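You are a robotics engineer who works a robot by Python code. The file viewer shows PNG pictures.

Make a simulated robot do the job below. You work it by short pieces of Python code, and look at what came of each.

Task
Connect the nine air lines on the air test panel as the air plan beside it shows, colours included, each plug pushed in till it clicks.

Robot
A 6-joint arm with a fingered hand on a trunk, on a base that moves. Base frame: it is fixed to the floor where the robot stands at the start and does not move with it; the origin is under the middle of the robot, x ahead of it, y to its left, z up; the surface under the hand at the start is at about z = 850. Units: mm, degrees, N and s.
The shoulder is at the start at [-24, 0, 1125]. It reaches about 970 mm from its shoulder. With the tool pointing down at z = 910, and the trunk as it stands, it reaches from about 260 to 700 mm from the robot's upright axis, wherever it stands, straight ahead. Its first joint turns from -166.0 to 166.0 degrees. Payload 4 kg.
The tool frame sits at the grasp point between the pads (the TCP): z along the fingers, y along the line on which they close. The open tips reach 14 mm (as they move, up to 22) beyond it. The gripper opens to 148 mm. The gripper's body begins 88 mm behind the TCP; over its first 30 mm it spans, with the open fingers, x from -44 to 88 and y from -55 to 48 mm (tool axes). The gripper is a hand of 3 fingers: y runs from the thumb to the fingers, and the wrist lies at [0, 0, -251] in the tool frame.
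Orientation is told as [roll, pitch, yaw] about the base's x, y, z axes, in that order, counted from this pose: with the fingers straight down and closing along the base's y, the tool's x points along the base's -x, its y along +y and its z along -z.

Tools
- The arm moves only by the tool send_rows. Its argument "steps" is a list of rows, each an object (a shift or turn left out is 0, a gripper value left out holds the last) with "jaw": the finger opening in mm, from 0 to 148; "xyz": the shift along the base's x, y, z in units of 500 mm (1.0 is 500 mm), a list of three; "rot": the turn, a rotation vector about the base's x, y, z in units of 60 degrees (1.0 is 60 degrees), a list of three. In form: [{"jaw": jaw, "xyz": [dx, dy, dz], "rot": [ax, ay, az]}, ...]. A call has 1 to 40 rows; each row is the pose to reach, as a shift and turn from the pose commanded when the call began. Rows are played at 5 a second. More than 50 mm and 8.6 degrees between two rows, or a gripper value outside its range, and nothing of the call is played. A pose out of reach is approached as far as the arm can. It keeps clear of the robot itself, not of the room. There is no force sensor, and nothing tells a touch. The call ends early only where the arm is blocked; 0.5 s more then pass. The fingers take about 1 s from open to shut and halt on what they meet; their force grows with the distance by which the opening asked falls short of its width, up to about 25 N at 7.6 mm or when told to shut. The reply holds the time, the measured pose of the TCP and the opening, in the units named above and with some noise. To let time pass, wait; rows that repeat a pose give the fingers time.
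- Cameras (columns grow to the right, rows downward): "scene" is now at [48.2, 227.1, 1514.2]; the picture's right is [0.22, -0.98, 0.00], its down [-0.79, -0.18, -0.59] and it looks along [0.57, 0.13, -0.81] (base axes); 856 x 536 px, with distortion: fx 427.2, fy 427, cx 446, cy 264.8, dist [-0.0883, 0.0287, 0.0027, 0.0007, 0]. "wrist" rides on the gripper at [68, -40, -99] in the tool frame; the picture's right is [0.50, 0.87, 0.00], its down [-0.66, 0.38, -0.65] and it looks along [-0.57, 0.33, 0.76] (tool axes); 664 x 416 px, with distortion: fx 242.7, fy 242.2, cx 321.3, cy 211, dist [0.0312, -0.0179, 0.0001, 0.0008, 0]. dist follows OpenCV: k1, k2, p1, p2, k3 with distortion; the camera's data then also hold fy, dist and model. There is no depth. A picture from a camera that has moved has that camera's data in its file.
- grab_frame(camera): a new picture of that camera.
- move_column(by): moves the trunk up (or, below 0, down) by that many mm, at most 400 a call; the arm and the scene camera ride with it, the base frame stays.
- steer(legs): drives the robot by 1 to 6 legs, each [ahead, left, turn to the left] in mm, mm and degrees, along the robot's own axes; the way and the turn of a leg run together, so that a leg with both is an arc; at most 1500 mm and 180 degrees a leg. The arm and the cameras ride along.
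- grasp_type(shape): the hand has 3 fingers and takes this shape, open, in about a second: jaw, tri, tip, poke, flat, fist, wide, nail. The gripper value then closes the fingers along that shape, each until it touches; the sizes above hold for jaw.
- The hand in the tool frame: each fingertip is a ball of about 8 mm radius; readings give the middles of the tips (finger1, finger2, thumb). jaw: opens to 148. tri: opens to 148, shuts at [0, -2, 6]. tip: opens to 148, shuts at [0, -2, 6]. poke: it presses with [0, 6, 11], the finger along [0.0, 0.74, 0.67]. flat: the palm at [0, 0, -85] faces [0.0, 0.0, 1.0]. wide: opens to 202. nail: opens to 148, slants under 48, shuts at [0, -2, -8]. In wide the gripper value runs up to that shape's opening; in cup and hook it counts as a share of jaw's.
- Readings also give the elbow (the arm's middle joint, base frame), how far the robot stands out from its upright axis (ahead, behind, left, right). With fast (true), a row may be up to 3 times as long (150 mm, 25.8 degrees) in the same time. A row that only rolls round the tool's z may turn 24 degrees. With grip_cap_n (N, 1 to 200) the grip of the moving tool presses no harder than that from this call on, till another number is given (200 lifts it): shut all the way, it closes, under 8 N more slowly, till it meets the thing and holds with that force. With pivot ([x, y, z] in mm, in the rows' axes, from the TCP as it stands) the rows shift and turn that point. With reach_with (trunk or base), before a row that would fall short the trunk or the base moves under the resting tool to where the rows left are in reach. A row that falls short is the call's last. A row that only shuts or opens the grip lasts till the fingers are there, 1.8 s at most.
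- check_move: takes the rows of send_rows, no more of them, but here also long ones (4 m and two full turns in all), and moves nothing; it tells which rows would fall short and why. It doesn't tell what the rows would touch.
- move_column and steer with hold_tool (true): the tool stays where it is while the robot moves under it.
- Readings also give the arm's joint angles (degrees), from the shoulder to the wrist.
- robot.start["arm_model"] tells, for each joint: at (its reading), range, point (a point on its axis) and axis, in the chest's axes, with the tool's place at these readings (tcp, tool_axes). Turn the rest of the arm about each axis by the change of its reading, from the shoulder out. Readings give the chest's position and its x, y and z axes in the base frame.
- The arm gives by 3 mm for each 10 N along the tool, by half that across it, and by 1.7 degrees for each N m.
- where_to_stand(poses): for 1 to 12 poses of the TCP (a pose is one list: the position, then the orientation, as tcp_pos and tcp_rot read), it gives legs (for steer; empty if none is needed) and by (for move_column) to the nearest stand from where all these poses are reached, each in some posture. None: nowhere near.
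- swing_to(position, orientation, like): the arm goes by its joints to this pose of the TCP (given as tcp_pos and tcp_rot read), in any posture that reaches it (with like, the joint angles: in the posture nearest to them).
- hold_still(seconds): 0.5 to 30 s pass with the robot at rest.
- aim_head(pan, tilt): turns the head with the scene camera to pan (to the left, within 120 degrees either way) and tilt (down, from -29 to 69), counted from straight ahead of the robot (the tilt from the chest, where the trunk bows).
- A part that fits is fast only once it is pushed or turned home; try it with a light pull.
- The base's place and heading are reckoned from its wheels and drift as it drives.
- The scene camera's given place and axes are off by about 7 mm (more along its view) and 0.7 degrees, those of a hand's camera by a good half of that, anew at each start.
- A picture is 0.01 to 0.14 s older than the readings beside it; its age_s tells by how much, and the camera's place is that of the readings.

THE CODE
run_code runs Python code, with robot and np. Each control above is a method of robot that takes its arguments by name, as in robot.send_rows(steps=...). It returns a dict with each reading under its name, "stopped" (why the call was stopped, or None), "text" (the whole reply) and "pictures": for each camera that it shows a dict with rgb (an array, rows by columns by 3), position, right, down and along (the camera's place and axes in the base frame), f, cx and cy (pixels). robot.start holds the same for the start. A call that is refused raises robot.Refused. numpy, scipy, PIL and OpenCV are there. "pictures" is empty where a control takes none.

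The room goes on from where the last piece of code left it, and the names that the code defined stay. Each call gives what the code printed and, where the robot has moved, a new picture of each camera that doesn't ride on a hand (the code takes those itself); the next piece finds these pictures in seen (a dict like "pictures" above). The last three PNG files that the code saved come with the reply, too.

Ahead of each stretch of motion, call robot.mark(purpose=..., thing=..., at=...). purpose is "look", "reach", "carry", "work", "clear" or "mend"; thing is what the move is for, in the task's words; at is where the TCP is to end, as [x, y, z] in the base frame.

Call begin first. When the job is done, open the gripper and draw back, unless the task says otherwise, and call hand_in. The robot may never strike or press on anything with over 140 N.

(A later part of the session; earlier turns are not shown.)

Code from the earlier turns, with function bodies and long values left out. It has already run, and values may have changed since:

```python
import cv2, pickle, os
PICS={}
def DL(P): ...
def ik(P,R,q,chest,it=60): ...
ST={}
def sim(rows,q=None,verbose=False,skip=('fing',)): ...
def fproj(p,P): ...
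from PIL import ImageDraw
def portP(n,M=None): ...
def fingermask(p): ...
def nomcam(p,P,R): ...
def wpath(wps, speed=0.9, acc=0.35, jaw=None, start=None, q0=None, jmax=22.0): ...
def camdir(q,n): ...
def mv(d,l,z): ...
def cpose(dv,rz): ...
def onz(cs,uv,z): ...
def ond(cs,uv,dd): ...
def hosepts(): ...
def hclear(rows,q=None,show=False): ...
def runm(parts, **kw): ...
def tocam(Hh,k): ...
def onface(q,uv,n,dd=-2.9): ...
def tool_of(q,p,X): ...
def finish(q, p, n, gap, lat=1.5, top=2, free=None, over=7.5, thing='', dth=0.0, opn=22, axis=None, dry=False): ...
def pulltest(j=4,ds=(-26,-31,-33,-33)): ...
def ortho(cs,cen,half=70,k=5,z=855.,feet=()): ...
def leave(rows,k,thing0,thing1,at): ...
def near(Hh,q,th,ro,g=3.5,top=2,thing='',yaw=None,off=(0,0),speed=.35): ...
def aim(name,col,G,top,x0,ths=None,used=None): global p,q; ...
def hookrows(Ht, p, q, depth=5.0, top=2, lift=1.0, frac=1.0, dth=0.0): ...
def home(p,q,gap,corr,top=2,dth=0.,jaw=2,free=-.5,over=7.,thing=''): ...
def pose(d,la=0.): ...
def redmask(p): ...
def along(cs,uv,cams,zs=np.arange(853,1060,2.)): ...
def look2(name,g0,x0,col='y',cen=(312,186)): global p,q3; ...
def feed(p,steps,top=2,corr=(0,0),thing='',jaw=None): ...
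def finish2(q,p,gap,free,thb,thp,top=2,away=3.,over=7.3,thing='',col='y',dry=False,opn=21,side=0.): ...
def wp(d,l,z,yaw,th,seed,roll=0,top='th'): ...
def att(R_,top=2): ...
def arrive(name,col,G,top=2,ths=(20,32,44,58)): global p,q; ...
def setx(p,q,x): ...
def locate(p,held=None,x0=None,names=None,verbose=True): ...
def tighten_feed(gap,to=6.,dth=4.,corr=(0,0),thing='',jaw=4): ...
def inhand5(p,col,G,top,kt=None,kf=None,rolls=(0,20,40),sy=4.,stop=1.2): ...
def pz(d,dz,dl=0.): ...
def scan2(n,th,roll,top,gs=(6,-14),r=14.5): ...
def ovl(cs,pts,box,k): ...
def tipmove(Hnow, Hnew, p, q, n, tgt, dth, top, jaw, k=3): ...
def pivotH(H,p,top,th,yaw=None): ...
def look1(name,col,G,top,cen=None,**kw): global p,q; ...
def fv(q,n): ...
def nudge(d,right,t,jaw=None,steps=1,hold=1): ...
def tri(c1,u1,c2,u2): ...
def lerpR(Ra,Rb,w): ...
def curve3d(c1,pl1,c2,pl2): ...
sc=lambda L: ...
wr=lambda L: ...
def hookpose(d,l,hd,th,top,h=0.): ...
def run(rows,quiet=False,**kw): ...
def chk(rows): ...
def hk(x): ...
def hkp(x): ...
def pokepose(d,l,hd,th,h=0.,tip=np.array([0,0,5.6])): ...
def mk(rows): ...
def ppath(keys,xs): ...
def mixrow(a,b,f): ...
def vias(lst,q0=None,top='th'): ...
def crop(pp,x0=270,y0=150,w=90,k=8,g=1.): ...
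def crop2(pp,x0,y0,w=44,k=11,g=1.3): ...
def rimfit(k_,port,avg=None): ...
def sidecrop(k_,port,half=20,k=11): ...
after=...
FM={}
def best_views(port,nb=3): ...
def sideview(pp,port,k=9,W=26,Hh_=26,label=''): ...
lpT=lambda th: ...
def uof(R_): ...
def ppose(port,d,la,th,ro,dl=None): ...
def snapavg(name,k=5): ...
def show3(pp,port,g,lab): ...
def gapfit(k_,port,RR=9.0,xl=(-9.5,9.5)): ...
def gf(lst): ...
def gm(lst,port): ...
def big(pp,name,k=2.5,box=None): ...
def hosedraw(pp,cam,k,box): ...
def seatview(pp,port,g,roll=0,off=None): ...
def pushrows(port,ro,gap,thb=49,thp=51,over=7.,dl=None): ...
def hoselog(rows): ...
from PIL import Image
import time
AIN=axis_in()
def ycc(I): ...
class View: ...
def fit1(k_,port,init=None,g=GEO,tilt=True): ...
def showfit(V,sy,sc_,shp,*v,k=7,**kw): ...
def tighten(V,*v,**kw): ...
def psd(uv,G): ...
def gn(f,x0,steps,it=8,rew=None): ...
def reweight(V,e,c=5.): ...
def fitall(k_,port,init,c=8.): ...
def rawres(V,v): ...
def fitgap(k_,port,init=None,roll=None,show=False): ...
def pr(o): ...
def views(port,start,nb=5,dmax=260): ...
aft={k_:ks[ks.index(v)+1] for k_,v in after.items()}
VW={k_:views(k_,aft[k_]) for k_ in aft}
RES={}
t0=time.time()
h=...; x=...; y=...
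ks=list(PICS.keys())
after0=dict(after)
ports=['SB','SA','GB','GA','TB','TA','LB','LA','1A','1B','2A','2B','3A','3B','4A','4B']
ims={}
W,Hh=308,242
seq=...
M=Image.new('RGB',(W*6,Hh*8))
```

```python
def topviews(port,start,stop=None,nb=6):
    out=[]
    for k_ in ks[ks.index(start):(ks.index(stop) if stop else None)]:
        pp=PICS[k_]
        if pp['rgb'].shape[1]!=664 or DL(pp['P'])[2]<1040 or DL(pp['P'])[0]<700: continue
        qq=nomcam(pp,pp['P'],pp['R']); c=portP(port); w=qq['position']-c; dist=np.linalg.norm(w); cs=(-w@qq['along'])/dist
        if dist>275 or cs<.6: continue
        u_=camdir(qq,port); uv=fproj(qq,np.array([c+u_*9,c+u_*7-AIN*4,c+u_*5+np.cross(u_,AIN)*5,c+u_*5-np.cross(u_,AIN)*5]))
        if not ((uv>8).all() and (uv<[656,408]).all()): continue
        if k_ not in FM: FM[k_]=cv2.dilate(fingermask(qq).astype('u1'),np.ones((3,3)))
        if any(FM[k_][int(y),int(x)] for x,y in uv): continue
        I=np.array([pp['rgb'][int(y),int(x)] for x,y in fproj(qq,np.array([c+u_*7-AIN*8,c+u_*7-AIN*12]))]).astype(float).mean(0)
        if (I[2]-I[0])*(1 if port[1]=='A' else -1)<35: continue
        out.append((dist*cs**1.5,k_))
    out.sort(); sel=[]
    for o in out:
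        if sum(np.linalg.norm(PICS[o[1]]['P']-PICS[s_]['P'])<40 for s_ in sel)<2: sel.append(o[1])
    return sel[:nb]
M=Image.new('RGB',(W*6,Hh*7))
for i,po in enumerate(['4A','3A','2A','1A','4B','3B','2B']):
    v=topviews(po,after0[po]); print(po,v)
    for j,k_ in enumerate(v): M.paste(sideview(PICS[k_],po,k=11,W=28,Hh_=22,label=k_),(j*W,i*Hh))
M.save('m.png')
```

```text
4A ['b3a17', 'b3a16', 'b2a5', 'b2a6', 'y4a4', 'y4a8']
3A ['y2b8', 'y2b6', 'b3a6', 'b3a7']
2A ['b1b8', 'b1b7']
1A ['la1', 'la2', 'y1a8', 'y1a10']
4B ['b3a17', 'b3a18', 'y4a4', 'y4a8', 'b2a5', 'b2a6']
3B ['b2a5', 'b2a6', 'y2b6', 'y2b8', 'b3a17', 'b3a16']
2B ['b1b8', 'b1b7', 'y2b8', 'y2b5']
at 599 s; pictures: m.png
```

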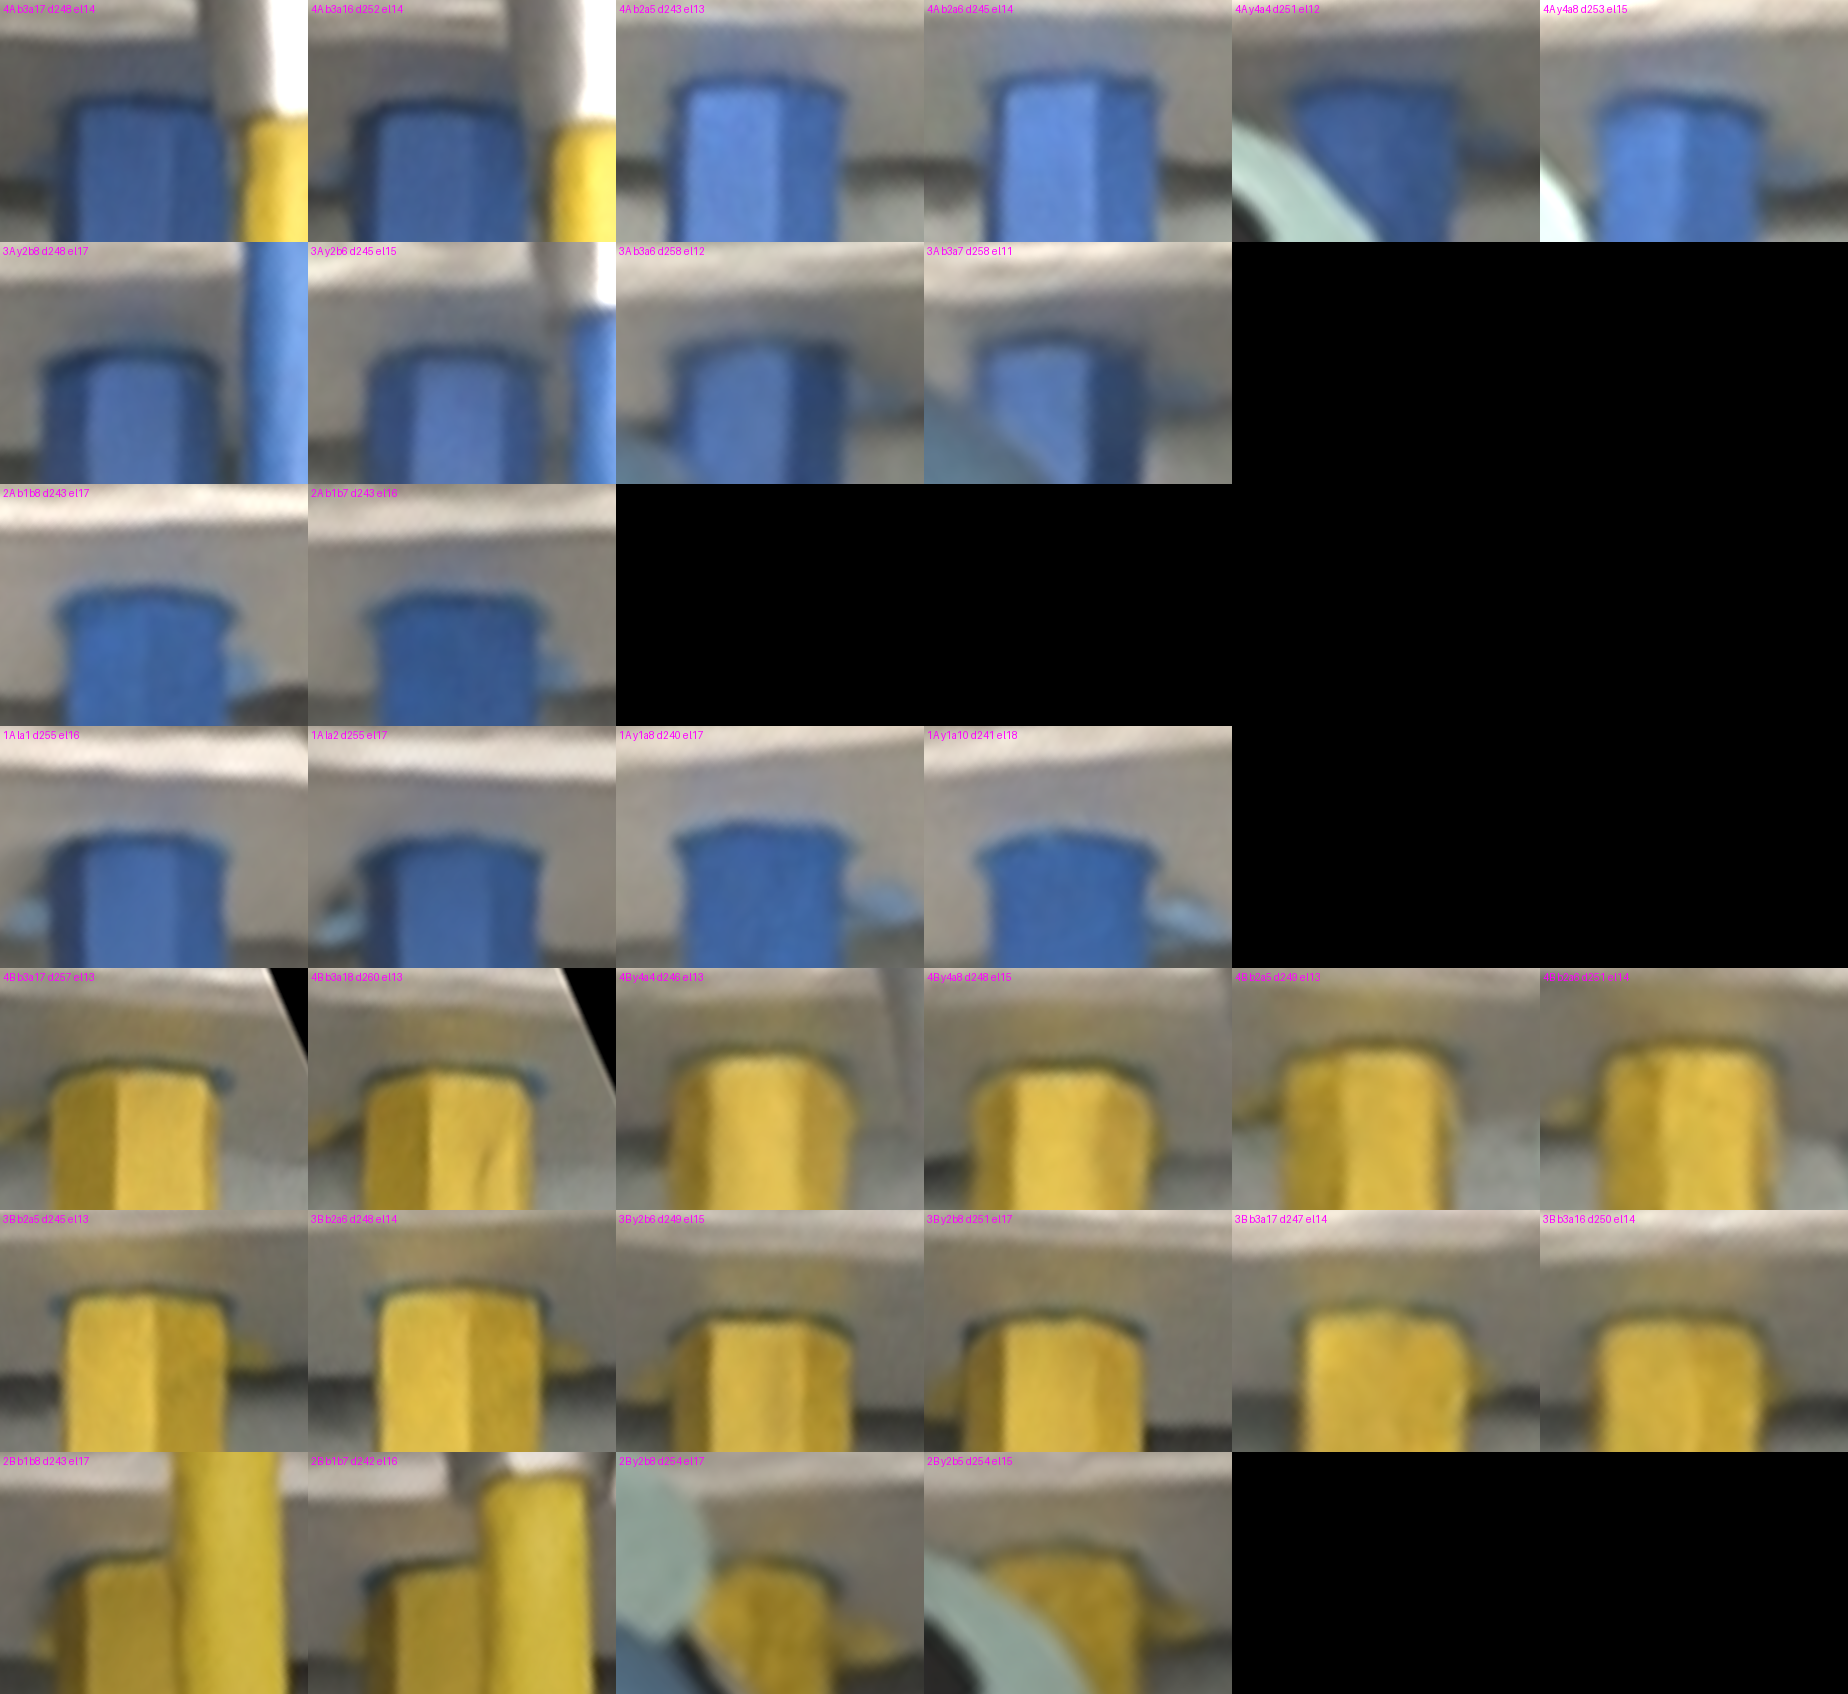

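```python
ROLL={'4A':40,'3B':47,'4B':59,'3A':5,'2A':39,'1A':47,'2B':50,'1B':56}
def coarse(k_,port):
    V=View(k_,port); v=(0,0,.3,.5,.3,ROLL[port]); col,hv,fer,vis,ax=V.geo(*v)
    S=V.I[...,1]*(1 if port[1]=='A' else -1); best=None
    for ox in np.arange(-6,6.1,.5):
        for oy in np.arange(-5,4.1,.5):
            col,hv,fer,vis,ax=V.geo(ox,oy,*v[2:]); Gp=V.G[::2,::2]+.25; sd=psd(hv,Gp); sf=psd(fer,Gp); a=(sd<0)&(sf>0); b=((sd>0)&(sd<3))|(sf<0)
            c=np.clip(S[a],0,25).mean()-np.clip(S[b],0,25).mean()
            if best is None or c>best[0]: best=(c,ox,oy)
    return best[1:]
OUT=[]
for k_,pos in [('b2a5',['3B','4A','4B']),('b2a6',['3B','4A','4B']),('b3a17',['3B','4A','4B']),('y4a8',['4A','4B']),('y2b8',['3A','3B']),('y2b6',['3A','3B']),('b1b8',['2A','2B']),('la1',['1A','1B']),('y1a10',['1A','1B'])]:
    for po in pos:
        try: o=fitgap(k_,po,init=coarse(k_,po),roll=ROLL[po],show=True); pr(o); OUT.append(o)
        except Exception as e: print(k_,po,e)
M=Image.new('RGB',(1900,1800)); y=0;x=0;h=0
for o in OUT:
    i=o['im']; w_=i.size[0]
    if x+w_>1900: x=0;y+=h+5;h=0
    ImageDraw.Draw(i).text((2,2),o['port']+' '+o['k'],fill=(255,0,255)); M.paste(i,(x,y)); x+=w_+5; h=max(h,i.size[1])
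M.crop((0,0,1900,min(1800,y+h))).save('m2.png')
```

```text
3B   b2a5    gap  0.39  (o  -1.1   1.0 tl  0.3 roll  49) res 2.09 n 1797 el 13 az -10 d 245
4A   b2a5    gap  0.74  (o  -1.5   1.2 tl  0.5 roll  41) res 1.76 n 1178 el 13 az   4 d 243
4B   b2a5    gap  0.84  (o  -0.9   1.5 tl  1.5 roll  59) res 2.12 n  877 el 13 az  14 d 249
3B   b2a6    gap  0.65  (o  -0.3   1.4 tl  0.9 roll  47) res 2.07 n 1755 el 14 az -10 d 248
4A   b2a6    gap  0.69  (o  -0.7   1.4 tl  0.7 roll  43) res 1.94 n 1164 el 14 az   3 d 245
4B   b2a6    gap  0.38  (o  -0.0   1.2 tl  0.9 roll  59) res 2.27 n  856 el 14 az  14 d 251
3B   b3a17   gap -0.10  (o   0.2  -1.0 tl  1.5 roll  39) res 1.89 n  883 el 14 az  -6 d 247
4A   b3a17   gap  0.42  (o  -0.5  -0.8 tl  1.6 roll  39) res 2.19 n 1373 el 14 az   8 d 248
4B   b3a17   gap  0.41  (o  -1.5  -0.6 tl  1.0 roll   1) res 1.97 n 1830 el 13 az  18 d 257
4A   y4a8    gap  0.34  (o  -1.4  -1.1 tl  1.4 roll  45) res 1.92 n  700 el 15 az -12 d 253
4B   y4a8    gap  0.29  (o  -1.4  -0.8 tl  1.3 roll   2) res 2.05 n 1044 el 15 az  -1 d 248
3A   y2b8    gap  0.73  (o  -2.0  -2.1 tl  1.2 roll   4) res 2.05 n 1139 el 17 az   0 d 248
3B   y2b8    gap  0.29  (o  -2.2  -1.9 tl  0.6 roll  47) res 2.19 n 1551 el 17 az  11 d 251
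3A   y2b6    gap  0.76  (o  -0.7  -1.7 tl  1.2 roll   5) res 1.93 n 1151 el 15 az  -0 d 245
3B   y2b6    gap  0.23  (o  -0.8  -1.6 tl  0.4 roll  47) res 2.12 n 1571 el 15 az  10 d 249
2A   b1b8    gap  0.49  (o  -0.6  -2.0 tl  1.3 roll  43) res 1.74 n 1041 el 17 az  -7 d 243
2B   b1b8    gap  0.17  (o  -2.0  -1.9 tl -0.2 roll  56) res 2.64 n 1533 el 17 az   4 d 243
1A   la1     gap  0.14  (o  -1.7  -2.4 tl -0.6 roll  46) res 1.67 n 1202 el 16 az   9 d 255
1B   la1     gap  0.95  (o  -1.8  -2.1 tl  0.2 roll  56) res 2.05 n 1591 el 16 az  19 d 266
1A   y1a10   gap -0.30  (o  -0.9  -2.7 tl  0.6 roll  50) res 1.69 n  950 el 18 az -17 d 241
1B   y1a10   gap  0.20  (o   3.5  -3.2 tl  1.5 roll   4) res 3.10 n 1542 el 19 az  -6 d 233
at 599 s; pictures: m2.png
```

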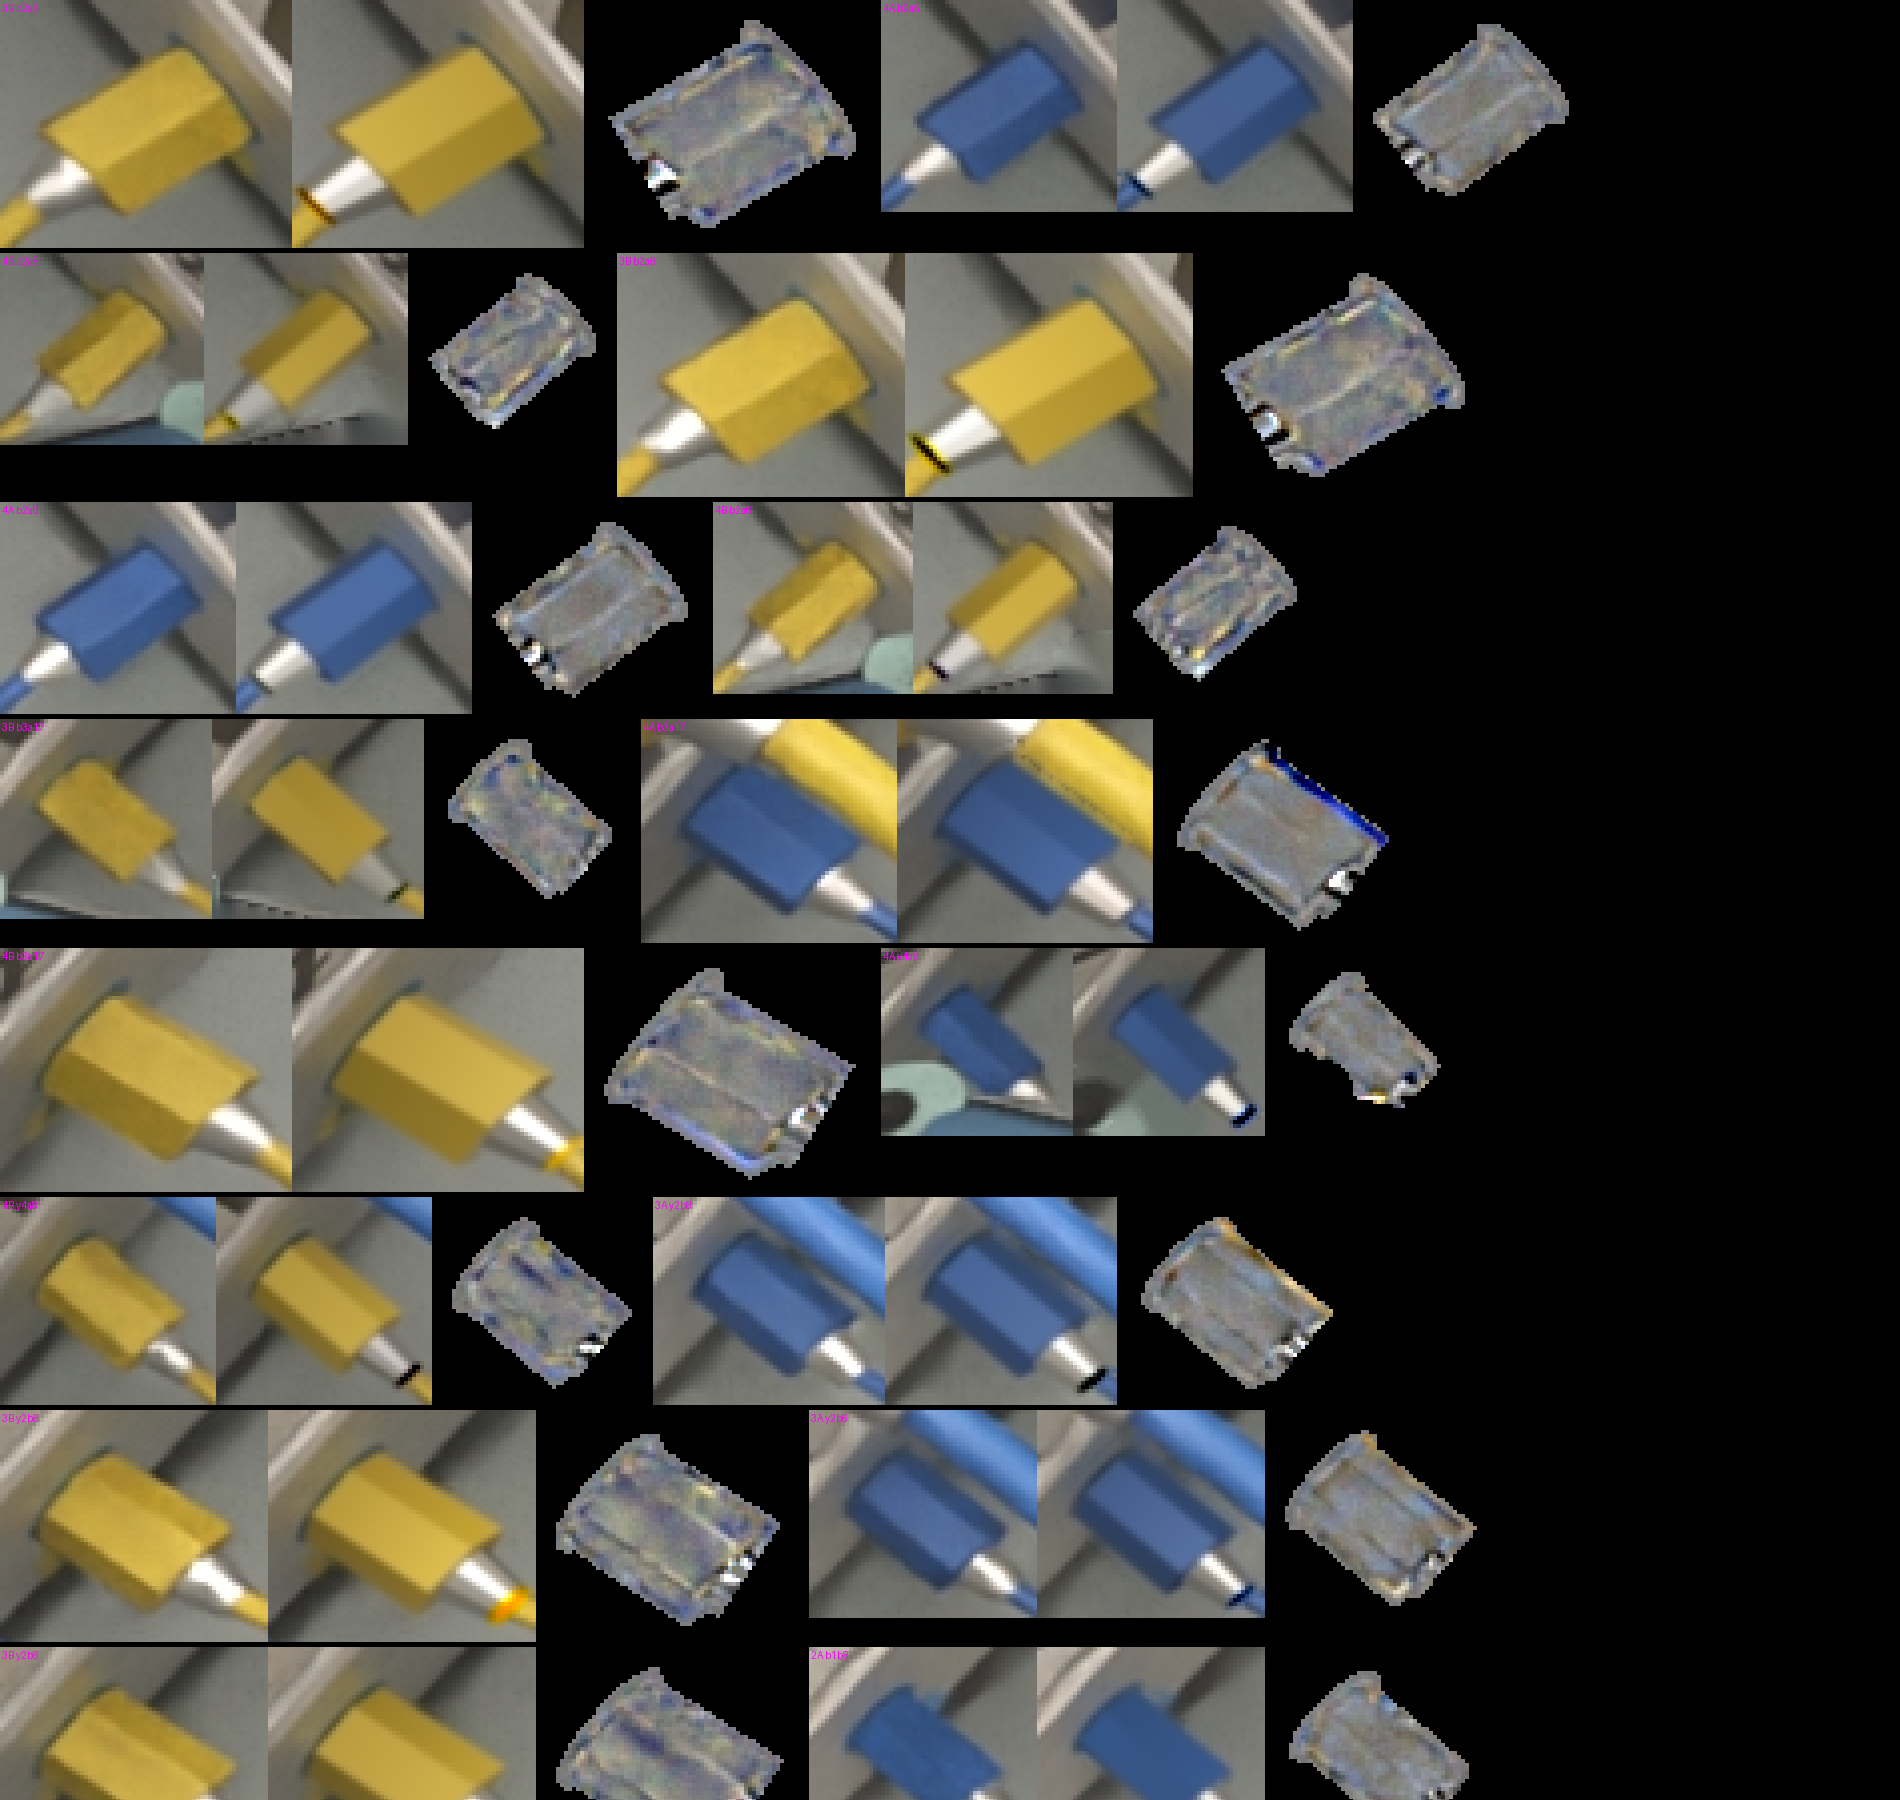

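```python
via=vias([(695,-229,955,-2,53,37),(672,-222,972,-6,53,39),(645,-203,992,-6,52,38),(615,-172,1018,-3,50,35),(598,-135,1040,0,48,32)])
rows=wpath(via,speed=.7,jaw=20)
ds=[DL(r_[0])[0] for r_ in rows]
rows=[(P_,R_,float(np.interp(d_,[600,650,690],[44,30,22]))) for (P_,R_,j),d_ in zip(rows,ds)]
sim(rows,verbose=True); hoselog(rows); chk(rows)
qe=ik(rows[-1][0],rows[-1][1],np.array([0,10,140,20,-35,130.]),ST['ch'])[0]
for v in [(560,-70,1075,0,46,28),(540,-60,1090,0,44,28),(560,-70,1075,-10,46,28),(530,-40,1080,-10,40,28),(540,-40,1120,0,50,28),(520,0,1080,0,35,28)]:
    vias([v],q0=qe)
```

```text
(695, -229, 955, -2) [  5.  32. 121.   5. -42. 135.] 0.0
(672, -222, 972, -6) [  3.  29. 125.  15. -44. 130.] 0.0
(645, -203, 992, -6) [  1.  23. 131.  17. -43. 129.] 0.0
(615, -172, 1018, -3) [ -0.  14. 137.  16. -38. 131.] 0.0
(598, -135, 1040, 0) [ -3.   7. 141.  20. -31. 129.] 0.0
0 [ 700.64 -230.53  951.02] [  5.44  33.29 119.53   3.93 -41.51 136.34] 0.0 3 (43, 'sign', 'hand-120')
1 [ 676.84 -223.83  968.4 ] [  3.1   29.6  124.52  13.38 -44.14 130.42] 0.0 9 (34, 'sign', 'cam')
2 [ 653.96 -210.34  985.14] [  1.72  24.98 129.25  16.85 -43.79 129.4 ] 0.0 5 (34, 'sign', 'cam')
3 [ 633.36 -192.82 1001.36] [  0.86  19.93 133.67  16.99 -41.97 129.76] 0.0 5 (47, 'sign', 'cam')
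4 [ 615.42 -172.63 1017.55] [ -0.04  14.46 137.28  16.46 -38.22 130.78] 0.0 5 (66, 'sign', 'cam')
5 [ 602.58 -148.3  1032.88] [ -2.1    9.3  139.76  18.1  -33.9  130.19] 0.0 5 (89, 'sign', 'cam')
6 [ 598. -135. 1040.] [ -3.48   6.92 140.53  19.74 -31.46 129.43] 0.0 2 (101, 'sign', 'cam')
rows 7 end q [ -3.48   6.92 140.53  19.74 -31.46 129.43] max dq 9 max err 0.0 clear (34, 'sign', 'cam', 1)
0 {'GA': (-5, 'fing3a'), 'TB': (3, 'fing5t')} [(43, 'sign', 'hand-120')]
1 {'GA': (4, 'fing1a'), 'TB': (3, 'fing4t')} [(34, 'sign', 'cam')]
2 {'TB': (-7, 'fing0t')} [(24, 'sign', 'fing5a')]
3 {} [(15, 'sign', 'fing4a')]
4 {} [(29, 'sign', 'fing4a')]
5 {} [(51, 'sign', 'fing3a')]
6 {} [(63, 'sign', 'fing3a')]
every row is in reach
fingertips at the last pose, as now bent (base frame): [[602.0, 25.0, 1050.0], [595.0, 51.0, 1034.0], [612.0, 54.0, 1058.0]]
(560, -70, 1075, 0) [-15.  -5. 145.  47. -25. 112.] 0.0
(540, -60, 1090, 0) [-18. -10. 146.  64. -24.  96.] 0.0
(560, -70, 1075, -10) [-21.  -3. 142.  69. -34. 101.] 0.0
(530, -40, 1080, -10) [-29.  -6. 142.  92. -38.  85.] 0.0
(540, -40, 1120, 0) [-21. -15. 147.  60. -26. 100.] 7.8
(520, 0, 1080, 0) [-34.  -8. 142. 100. -36.  74.] 0.0
at 599 s; pictures: scene
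```

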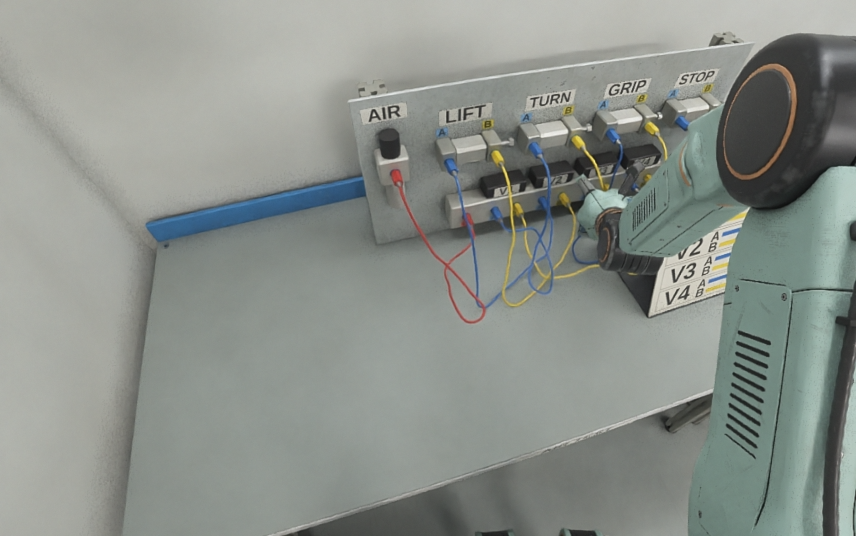

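```python
rows=[(P_,R_,float(np.interp(d_,[600,635,690],[32,25,24]))) for (P_,R_,j),d_ in zip(rows,ds)]
hoselog(rows)
robot.mark(purpose='clear',thing='air lines',at=[float(v) for v in rows[4][0]])
r=run(rows[:5])
p=snapavg('out1'); Image.fromarray(p['rgb']).resize((1328,832),Image.LANCZOS).save('w.png')
```

```text
0 {'GA': (-4, 'fing3a'), 'TB': (3, 'fing5t')} [(43, 'sign', 'hand-120')]
1 {'GA': (4, 'fing1a'), 'TB': (3, 'fing4t')} [(34, 'sign', 'cam')]
2 {'TB': (-7, 'fing0t')} [(24, 'sign', 'fing5a')]
3 {} [(18, 'sign', 'fing4a')]
4 {} [(29, 'sign', 'fing4a')]
5 {} [(52, 'sign', 'fing4a')]
6 {} [(66, 'sign', 'fing4a')]
t 600.9 tcp [ 614.37 -172.46 1019.6 ] err [-1.05  0.17  2.05] rot err 0.19 open 27.8 q [  0.1  13.8 137.5  16.3 -37.8 130.9]
at 602 s; pictures: scene, w.png
```

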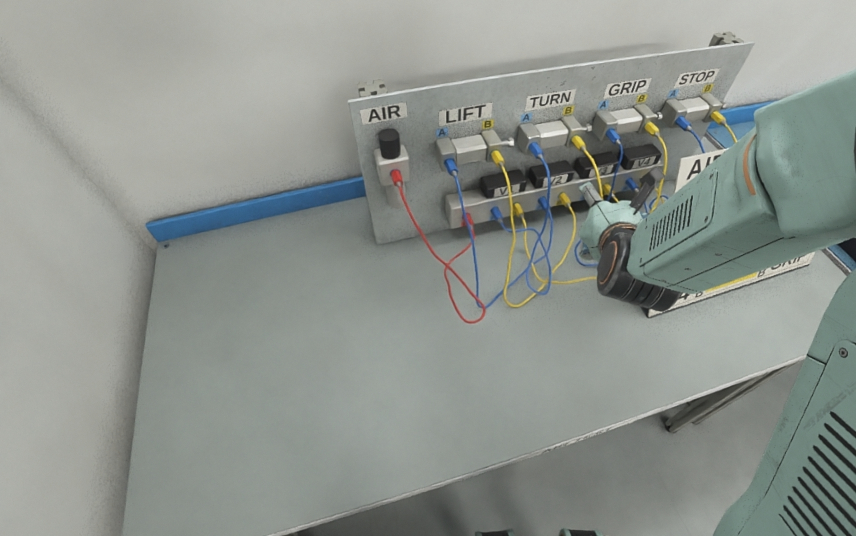

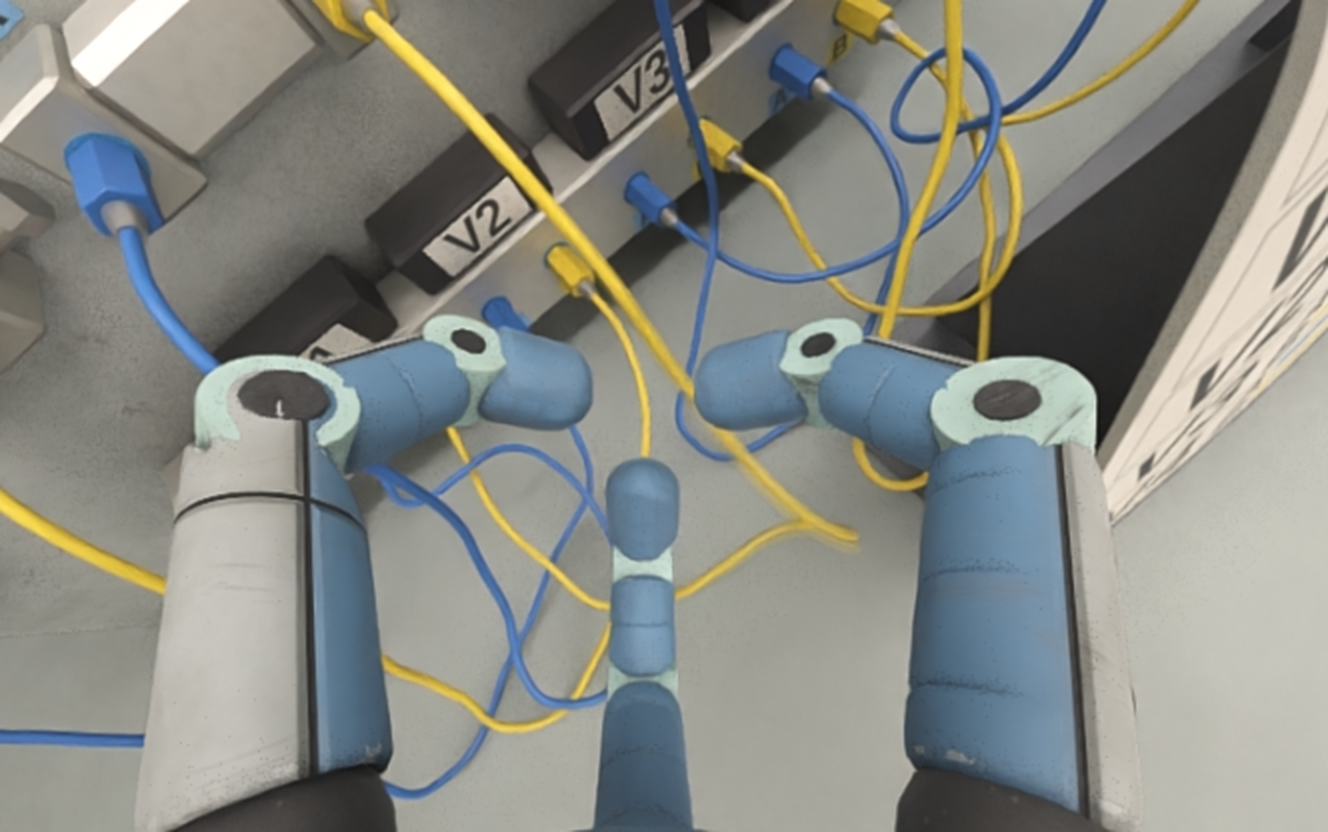

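```python
via=vias([(590,-125,1042,0,47,32),(555,-75,1062,0,42,28),(525,-40,1070,0,36,25)])
rows=wpath(via,speed=.9,jaw=28)
ls=[DL(r_[0])[1] for r_ in rows]
rows=[(P_,R_,float(np.interp(l_,[-170,-130,-45],[30,45,120]))) for (P_,R_,j),l_ in zip(rows,ls)]
sim(rows,verbose=True); hoselog(rows); chk(rows)
```

```text
(590, -125, 1042, 0) [ -6.   5. 142.  25. -31. 126.] 0.0
(555, -75, 1062, 0) [-15.  -4. 144.  56. -24. 104.] 0.0
(525, -40, 1070, 0) [-23.  -9. 144.  91. -26.  76.] 0.0
0 [ 609.11 -160.17 1024.2 ] [ -1.3   12.08 138.49  17.93 -36.23 130.04] 0.0 2 (78, 'sign', 'cam')
1 [ 596.01 -135.29 1037.14] [ -4.12   7.34 140.76  22.19 -32.38 127.54] 0.0 5 (102, 'sign', 'cam')
2 [ 576.22 -103.81 1051.27] [ -9.01   1.39 143.05  34.52 -27.66 119.4 ] 0.0 12 (136, 'sign', 'cam')
3 [ 553.54  -73.15 1062.51] [-15.22  -4.1  144.13  57.7  -24.49 102.48] 0.0 23 (169, 'sign', 'cam')
4 [ 534.23  -49.75 1068.62] [-20.38  -7.68 144.32  79.08 -24.83  85.94] 0.0 21 (194, 'sign', 'cam')
5 [ 525.  -40. 1070.] [-22.52  -8.95 143.73  90.76 -25.64  76.49] 0.0 12 (203, 'sign', 'cam')
rows 6 end q [-22.52  -8.95 143.73  90.76 -25.64  76.49] max dq 23 max err 0.0 clear (78, 'sign', 'cam', 0)
0 {} [(41, 'sign', 'fing4a')]
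1 {} [(64, 'sign', 'fing3a')]
2 {} [(88, 'sign', 'fing2a')]
3 {} [(116, 'sign', 'fing2a')]
4 {} [(140, 'sign', 'fing2a')]
5 {} [(153, 'sign', 'fing2a')]
every row is in reach
fingertips at the last pose, as now bent (base frame): [[504.0, 92.0, 1080.0], [494.0, 125.0, 1064.0], [522.0, 124.0, 1090.0]]
at 602 s; pictures: scene
```

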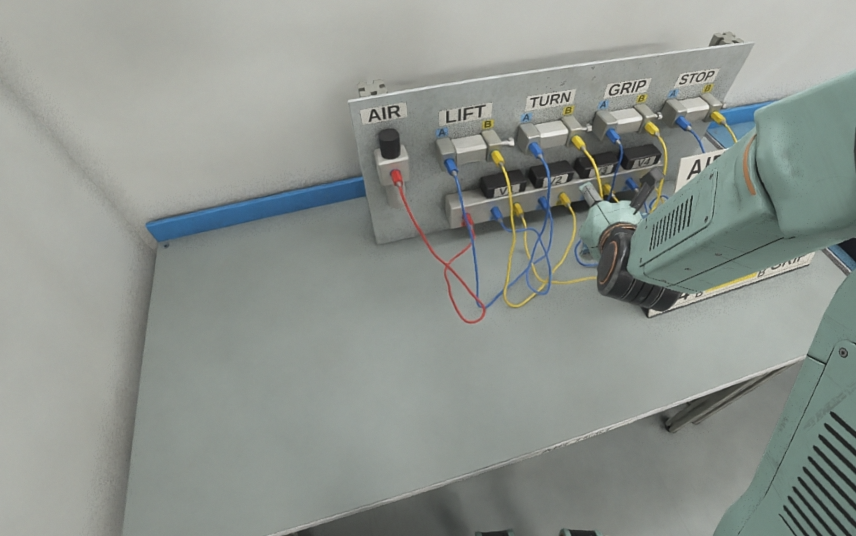

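```python
via=vias([(588,-122,1044,0,47,32),(550,-68,1066,0,42,28)])
rows=wpath(via,speed=.7,jaw=28)
ls=[DL(r_[0])[1] for r_ in rows]
rows=[(P_,R_,float(np.interp(l_,[-170,-135,-70],[30,50,120]))) for (P_,R_,j),l_ in zip(rows,ls)]
sim(rows); hoselog(rows); chk(rows)
robot.mark(purpose='clear',thing='air test panel',at=[float(v) for v in rows[-1][0]])
r=run(rows)
p=snapavg('out2'); Image.fromarray(p['rgb']).resize((1328,832),Image.LANCZOS).save('w.png')
a=np.mean([robot.grab_frame(camera='scene')['pictures']['scene']['rgb'].astype('f4') for _ in range(4)],0).round().astype('u1')
Image.fromarray(a[30:350,340:856]).resize((1806,1120),Image.LANCZOS).save('s.png')
```

```text
(588, -122, 1044, 0) [ -6.   5. 142.  26. -31. 125.] 0.0
(550, -68, 1066, 0) [-16.  -5. 145.  60. -25. 101.] 0.0
rows 5 end q [-16.35  -5.08 144.67  59.75 -24.99 100.99] max dq 15 max err 0.0 clear (79, 'sign', 'cam', 0)
0 {} [(42, 'sign', 'fing4a')]
1 {} [(63, 'sign', 'fing3a')]
2 {} [(80, 'sign', 'fing2a')]
3 {} [(101, 'sign', 'fing2a')]
4 {} [(114, 'sign', 'fing2a')]
every row is in reach
fingertips at the last pose, as now bent (base frame): [[536.0, 72.0, 1076.0], [526.0, 104.0, 1058.0], [552.0, 105.0, 1087.0]]
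t 603.0 tcp [ 546.58  -66.4  1069.3 ] err [-3.42  1.6   3.3 ] rot err 0.12 open 109.9 q [-16.4  -6.3 145.   61.6 -24.5  99. ]
at 603 s; pictures: scene, w.png, s.png
```

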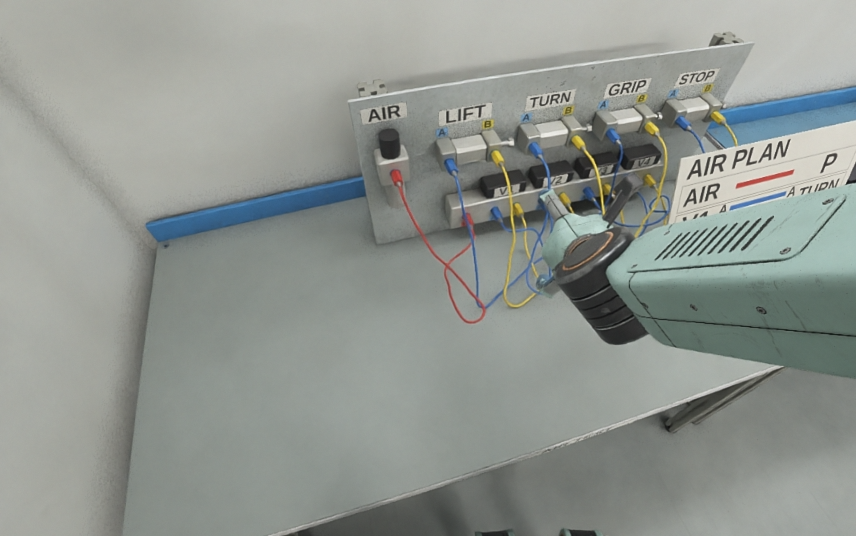

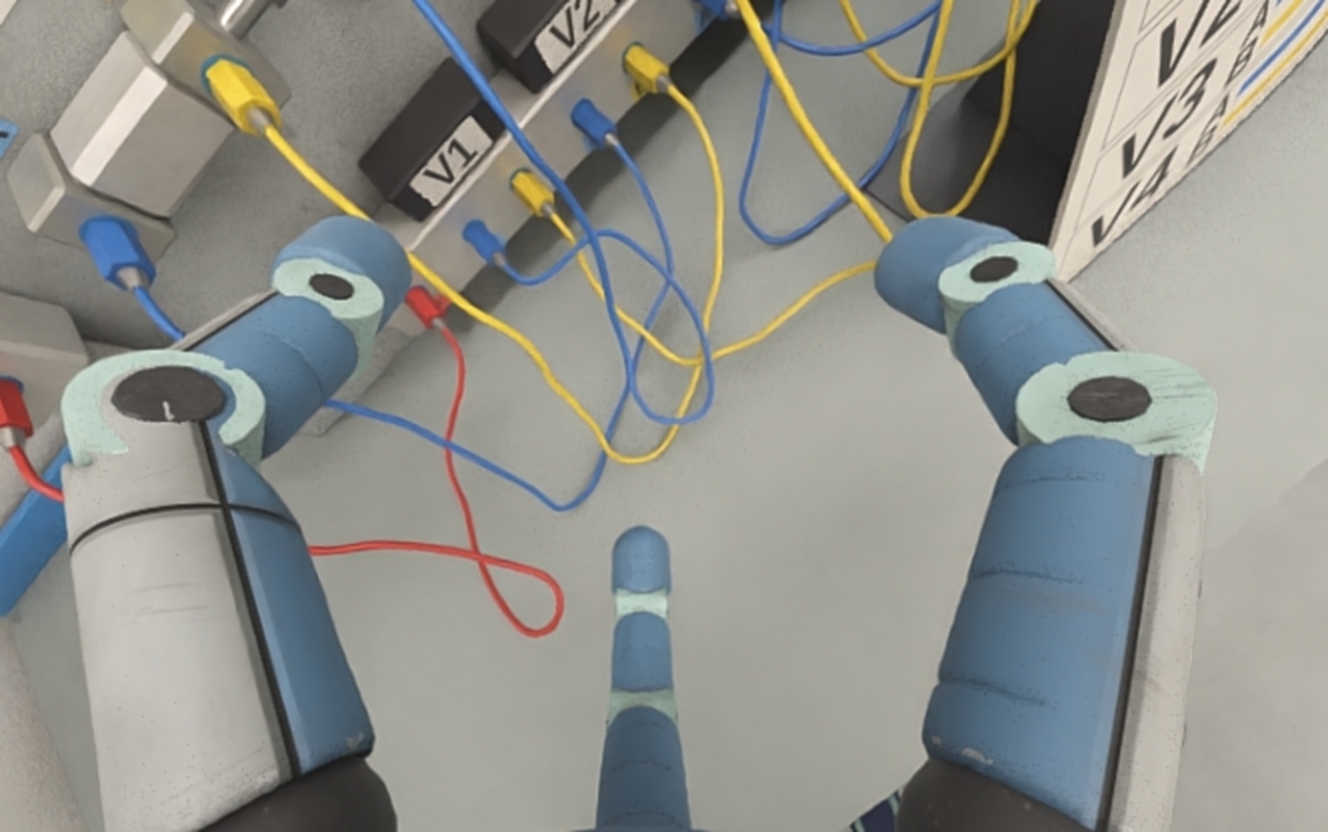

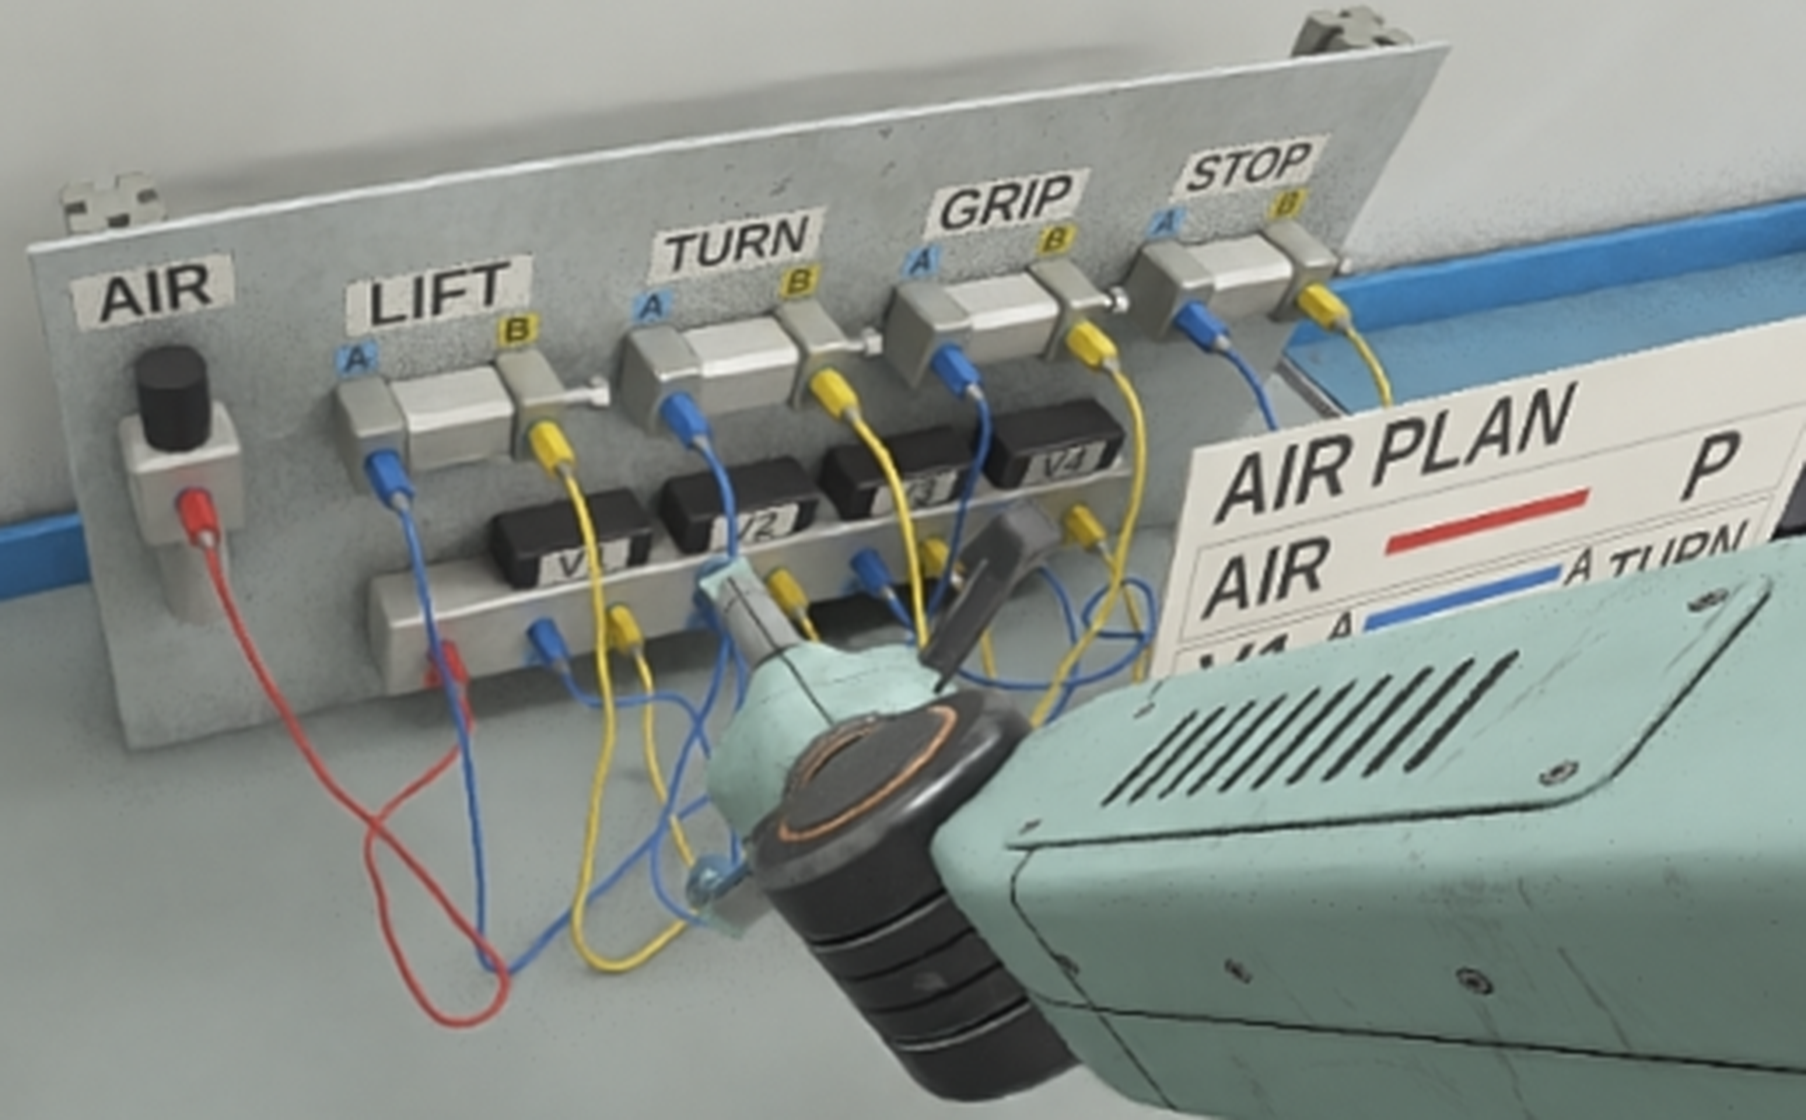

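```python
s0=robot.start['pictures']['scene']['rgb']
sc_=[k_ for k_ in ks if PICS[k_]['rgb'].shape[1]==856]; print(sc_[:12])
Image.fromarray(s0).resize((1712,1072),Image.LANCZOS).save('s0.png')
r=robot.grab_frame(camera='wrist'); print(r['text'][:500])
```

```text
['s0', 's1', 's2', 's3', 's4', 's5', 's6', 's7', 's8', 's9', 's10', 's11']
taken
at 603 s; pictures: s0.png
```

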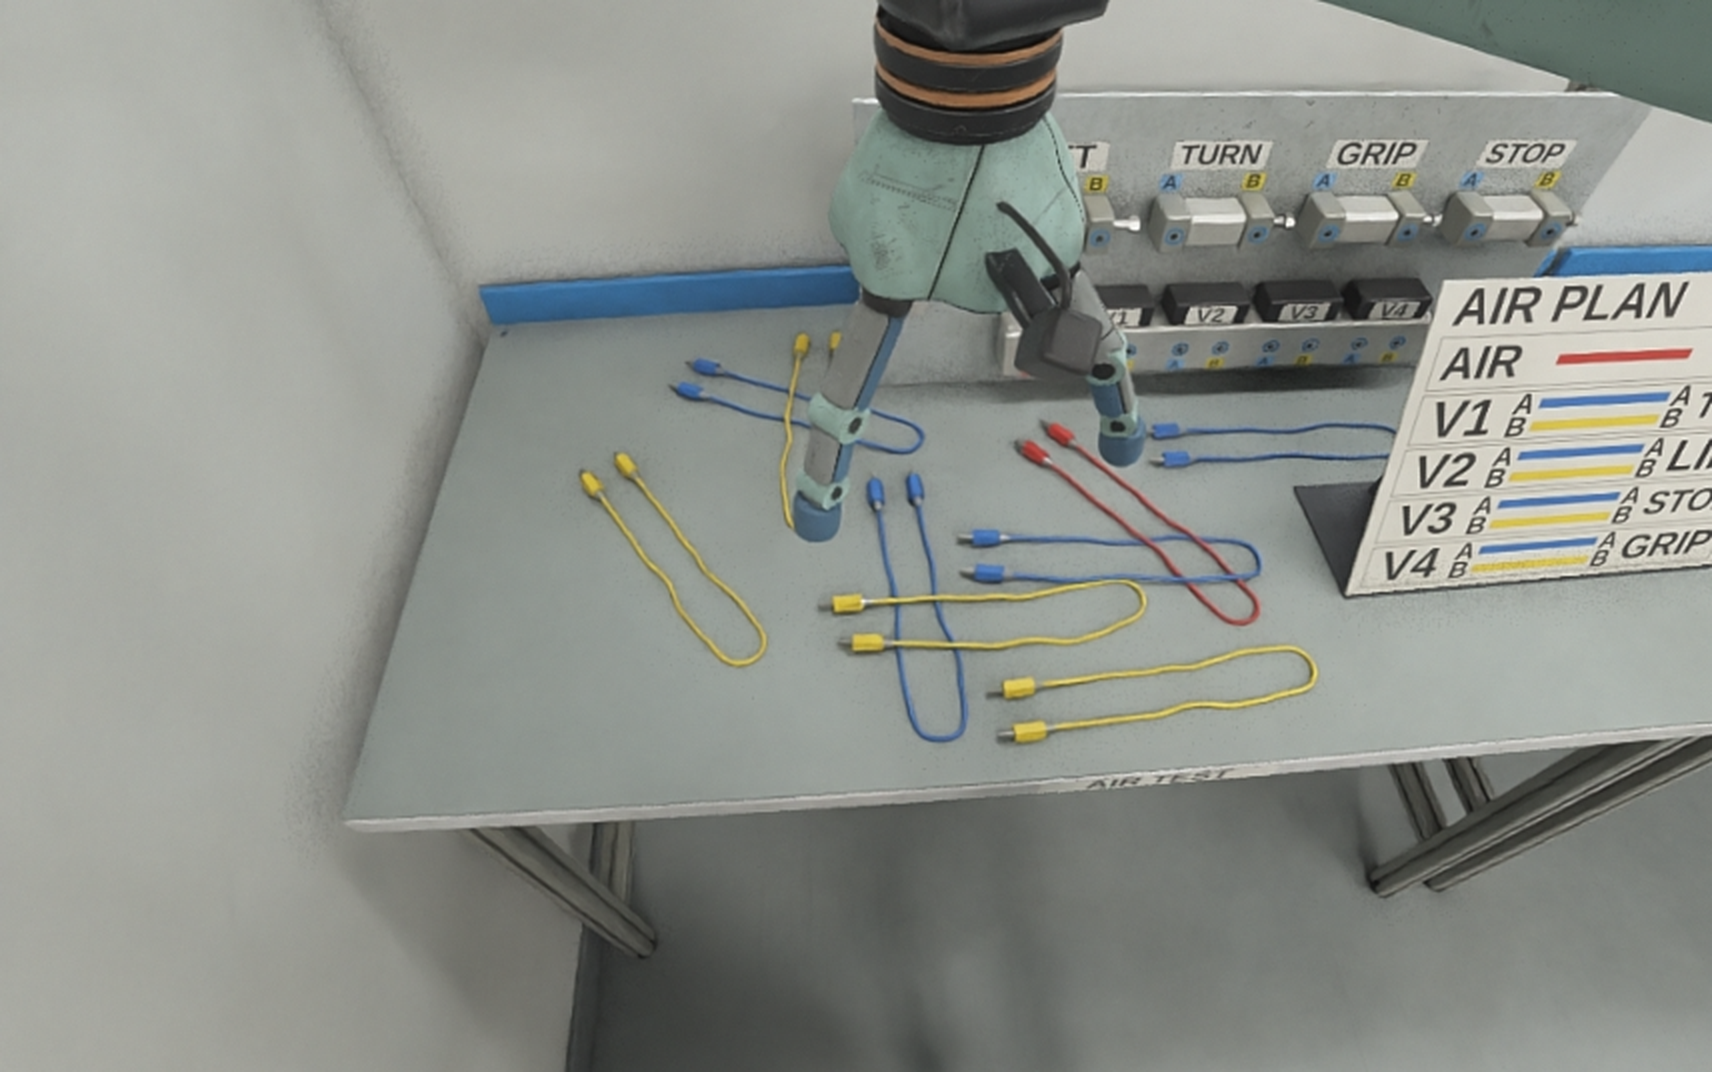

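Request:
hand_in()

```text
Handed in.
```

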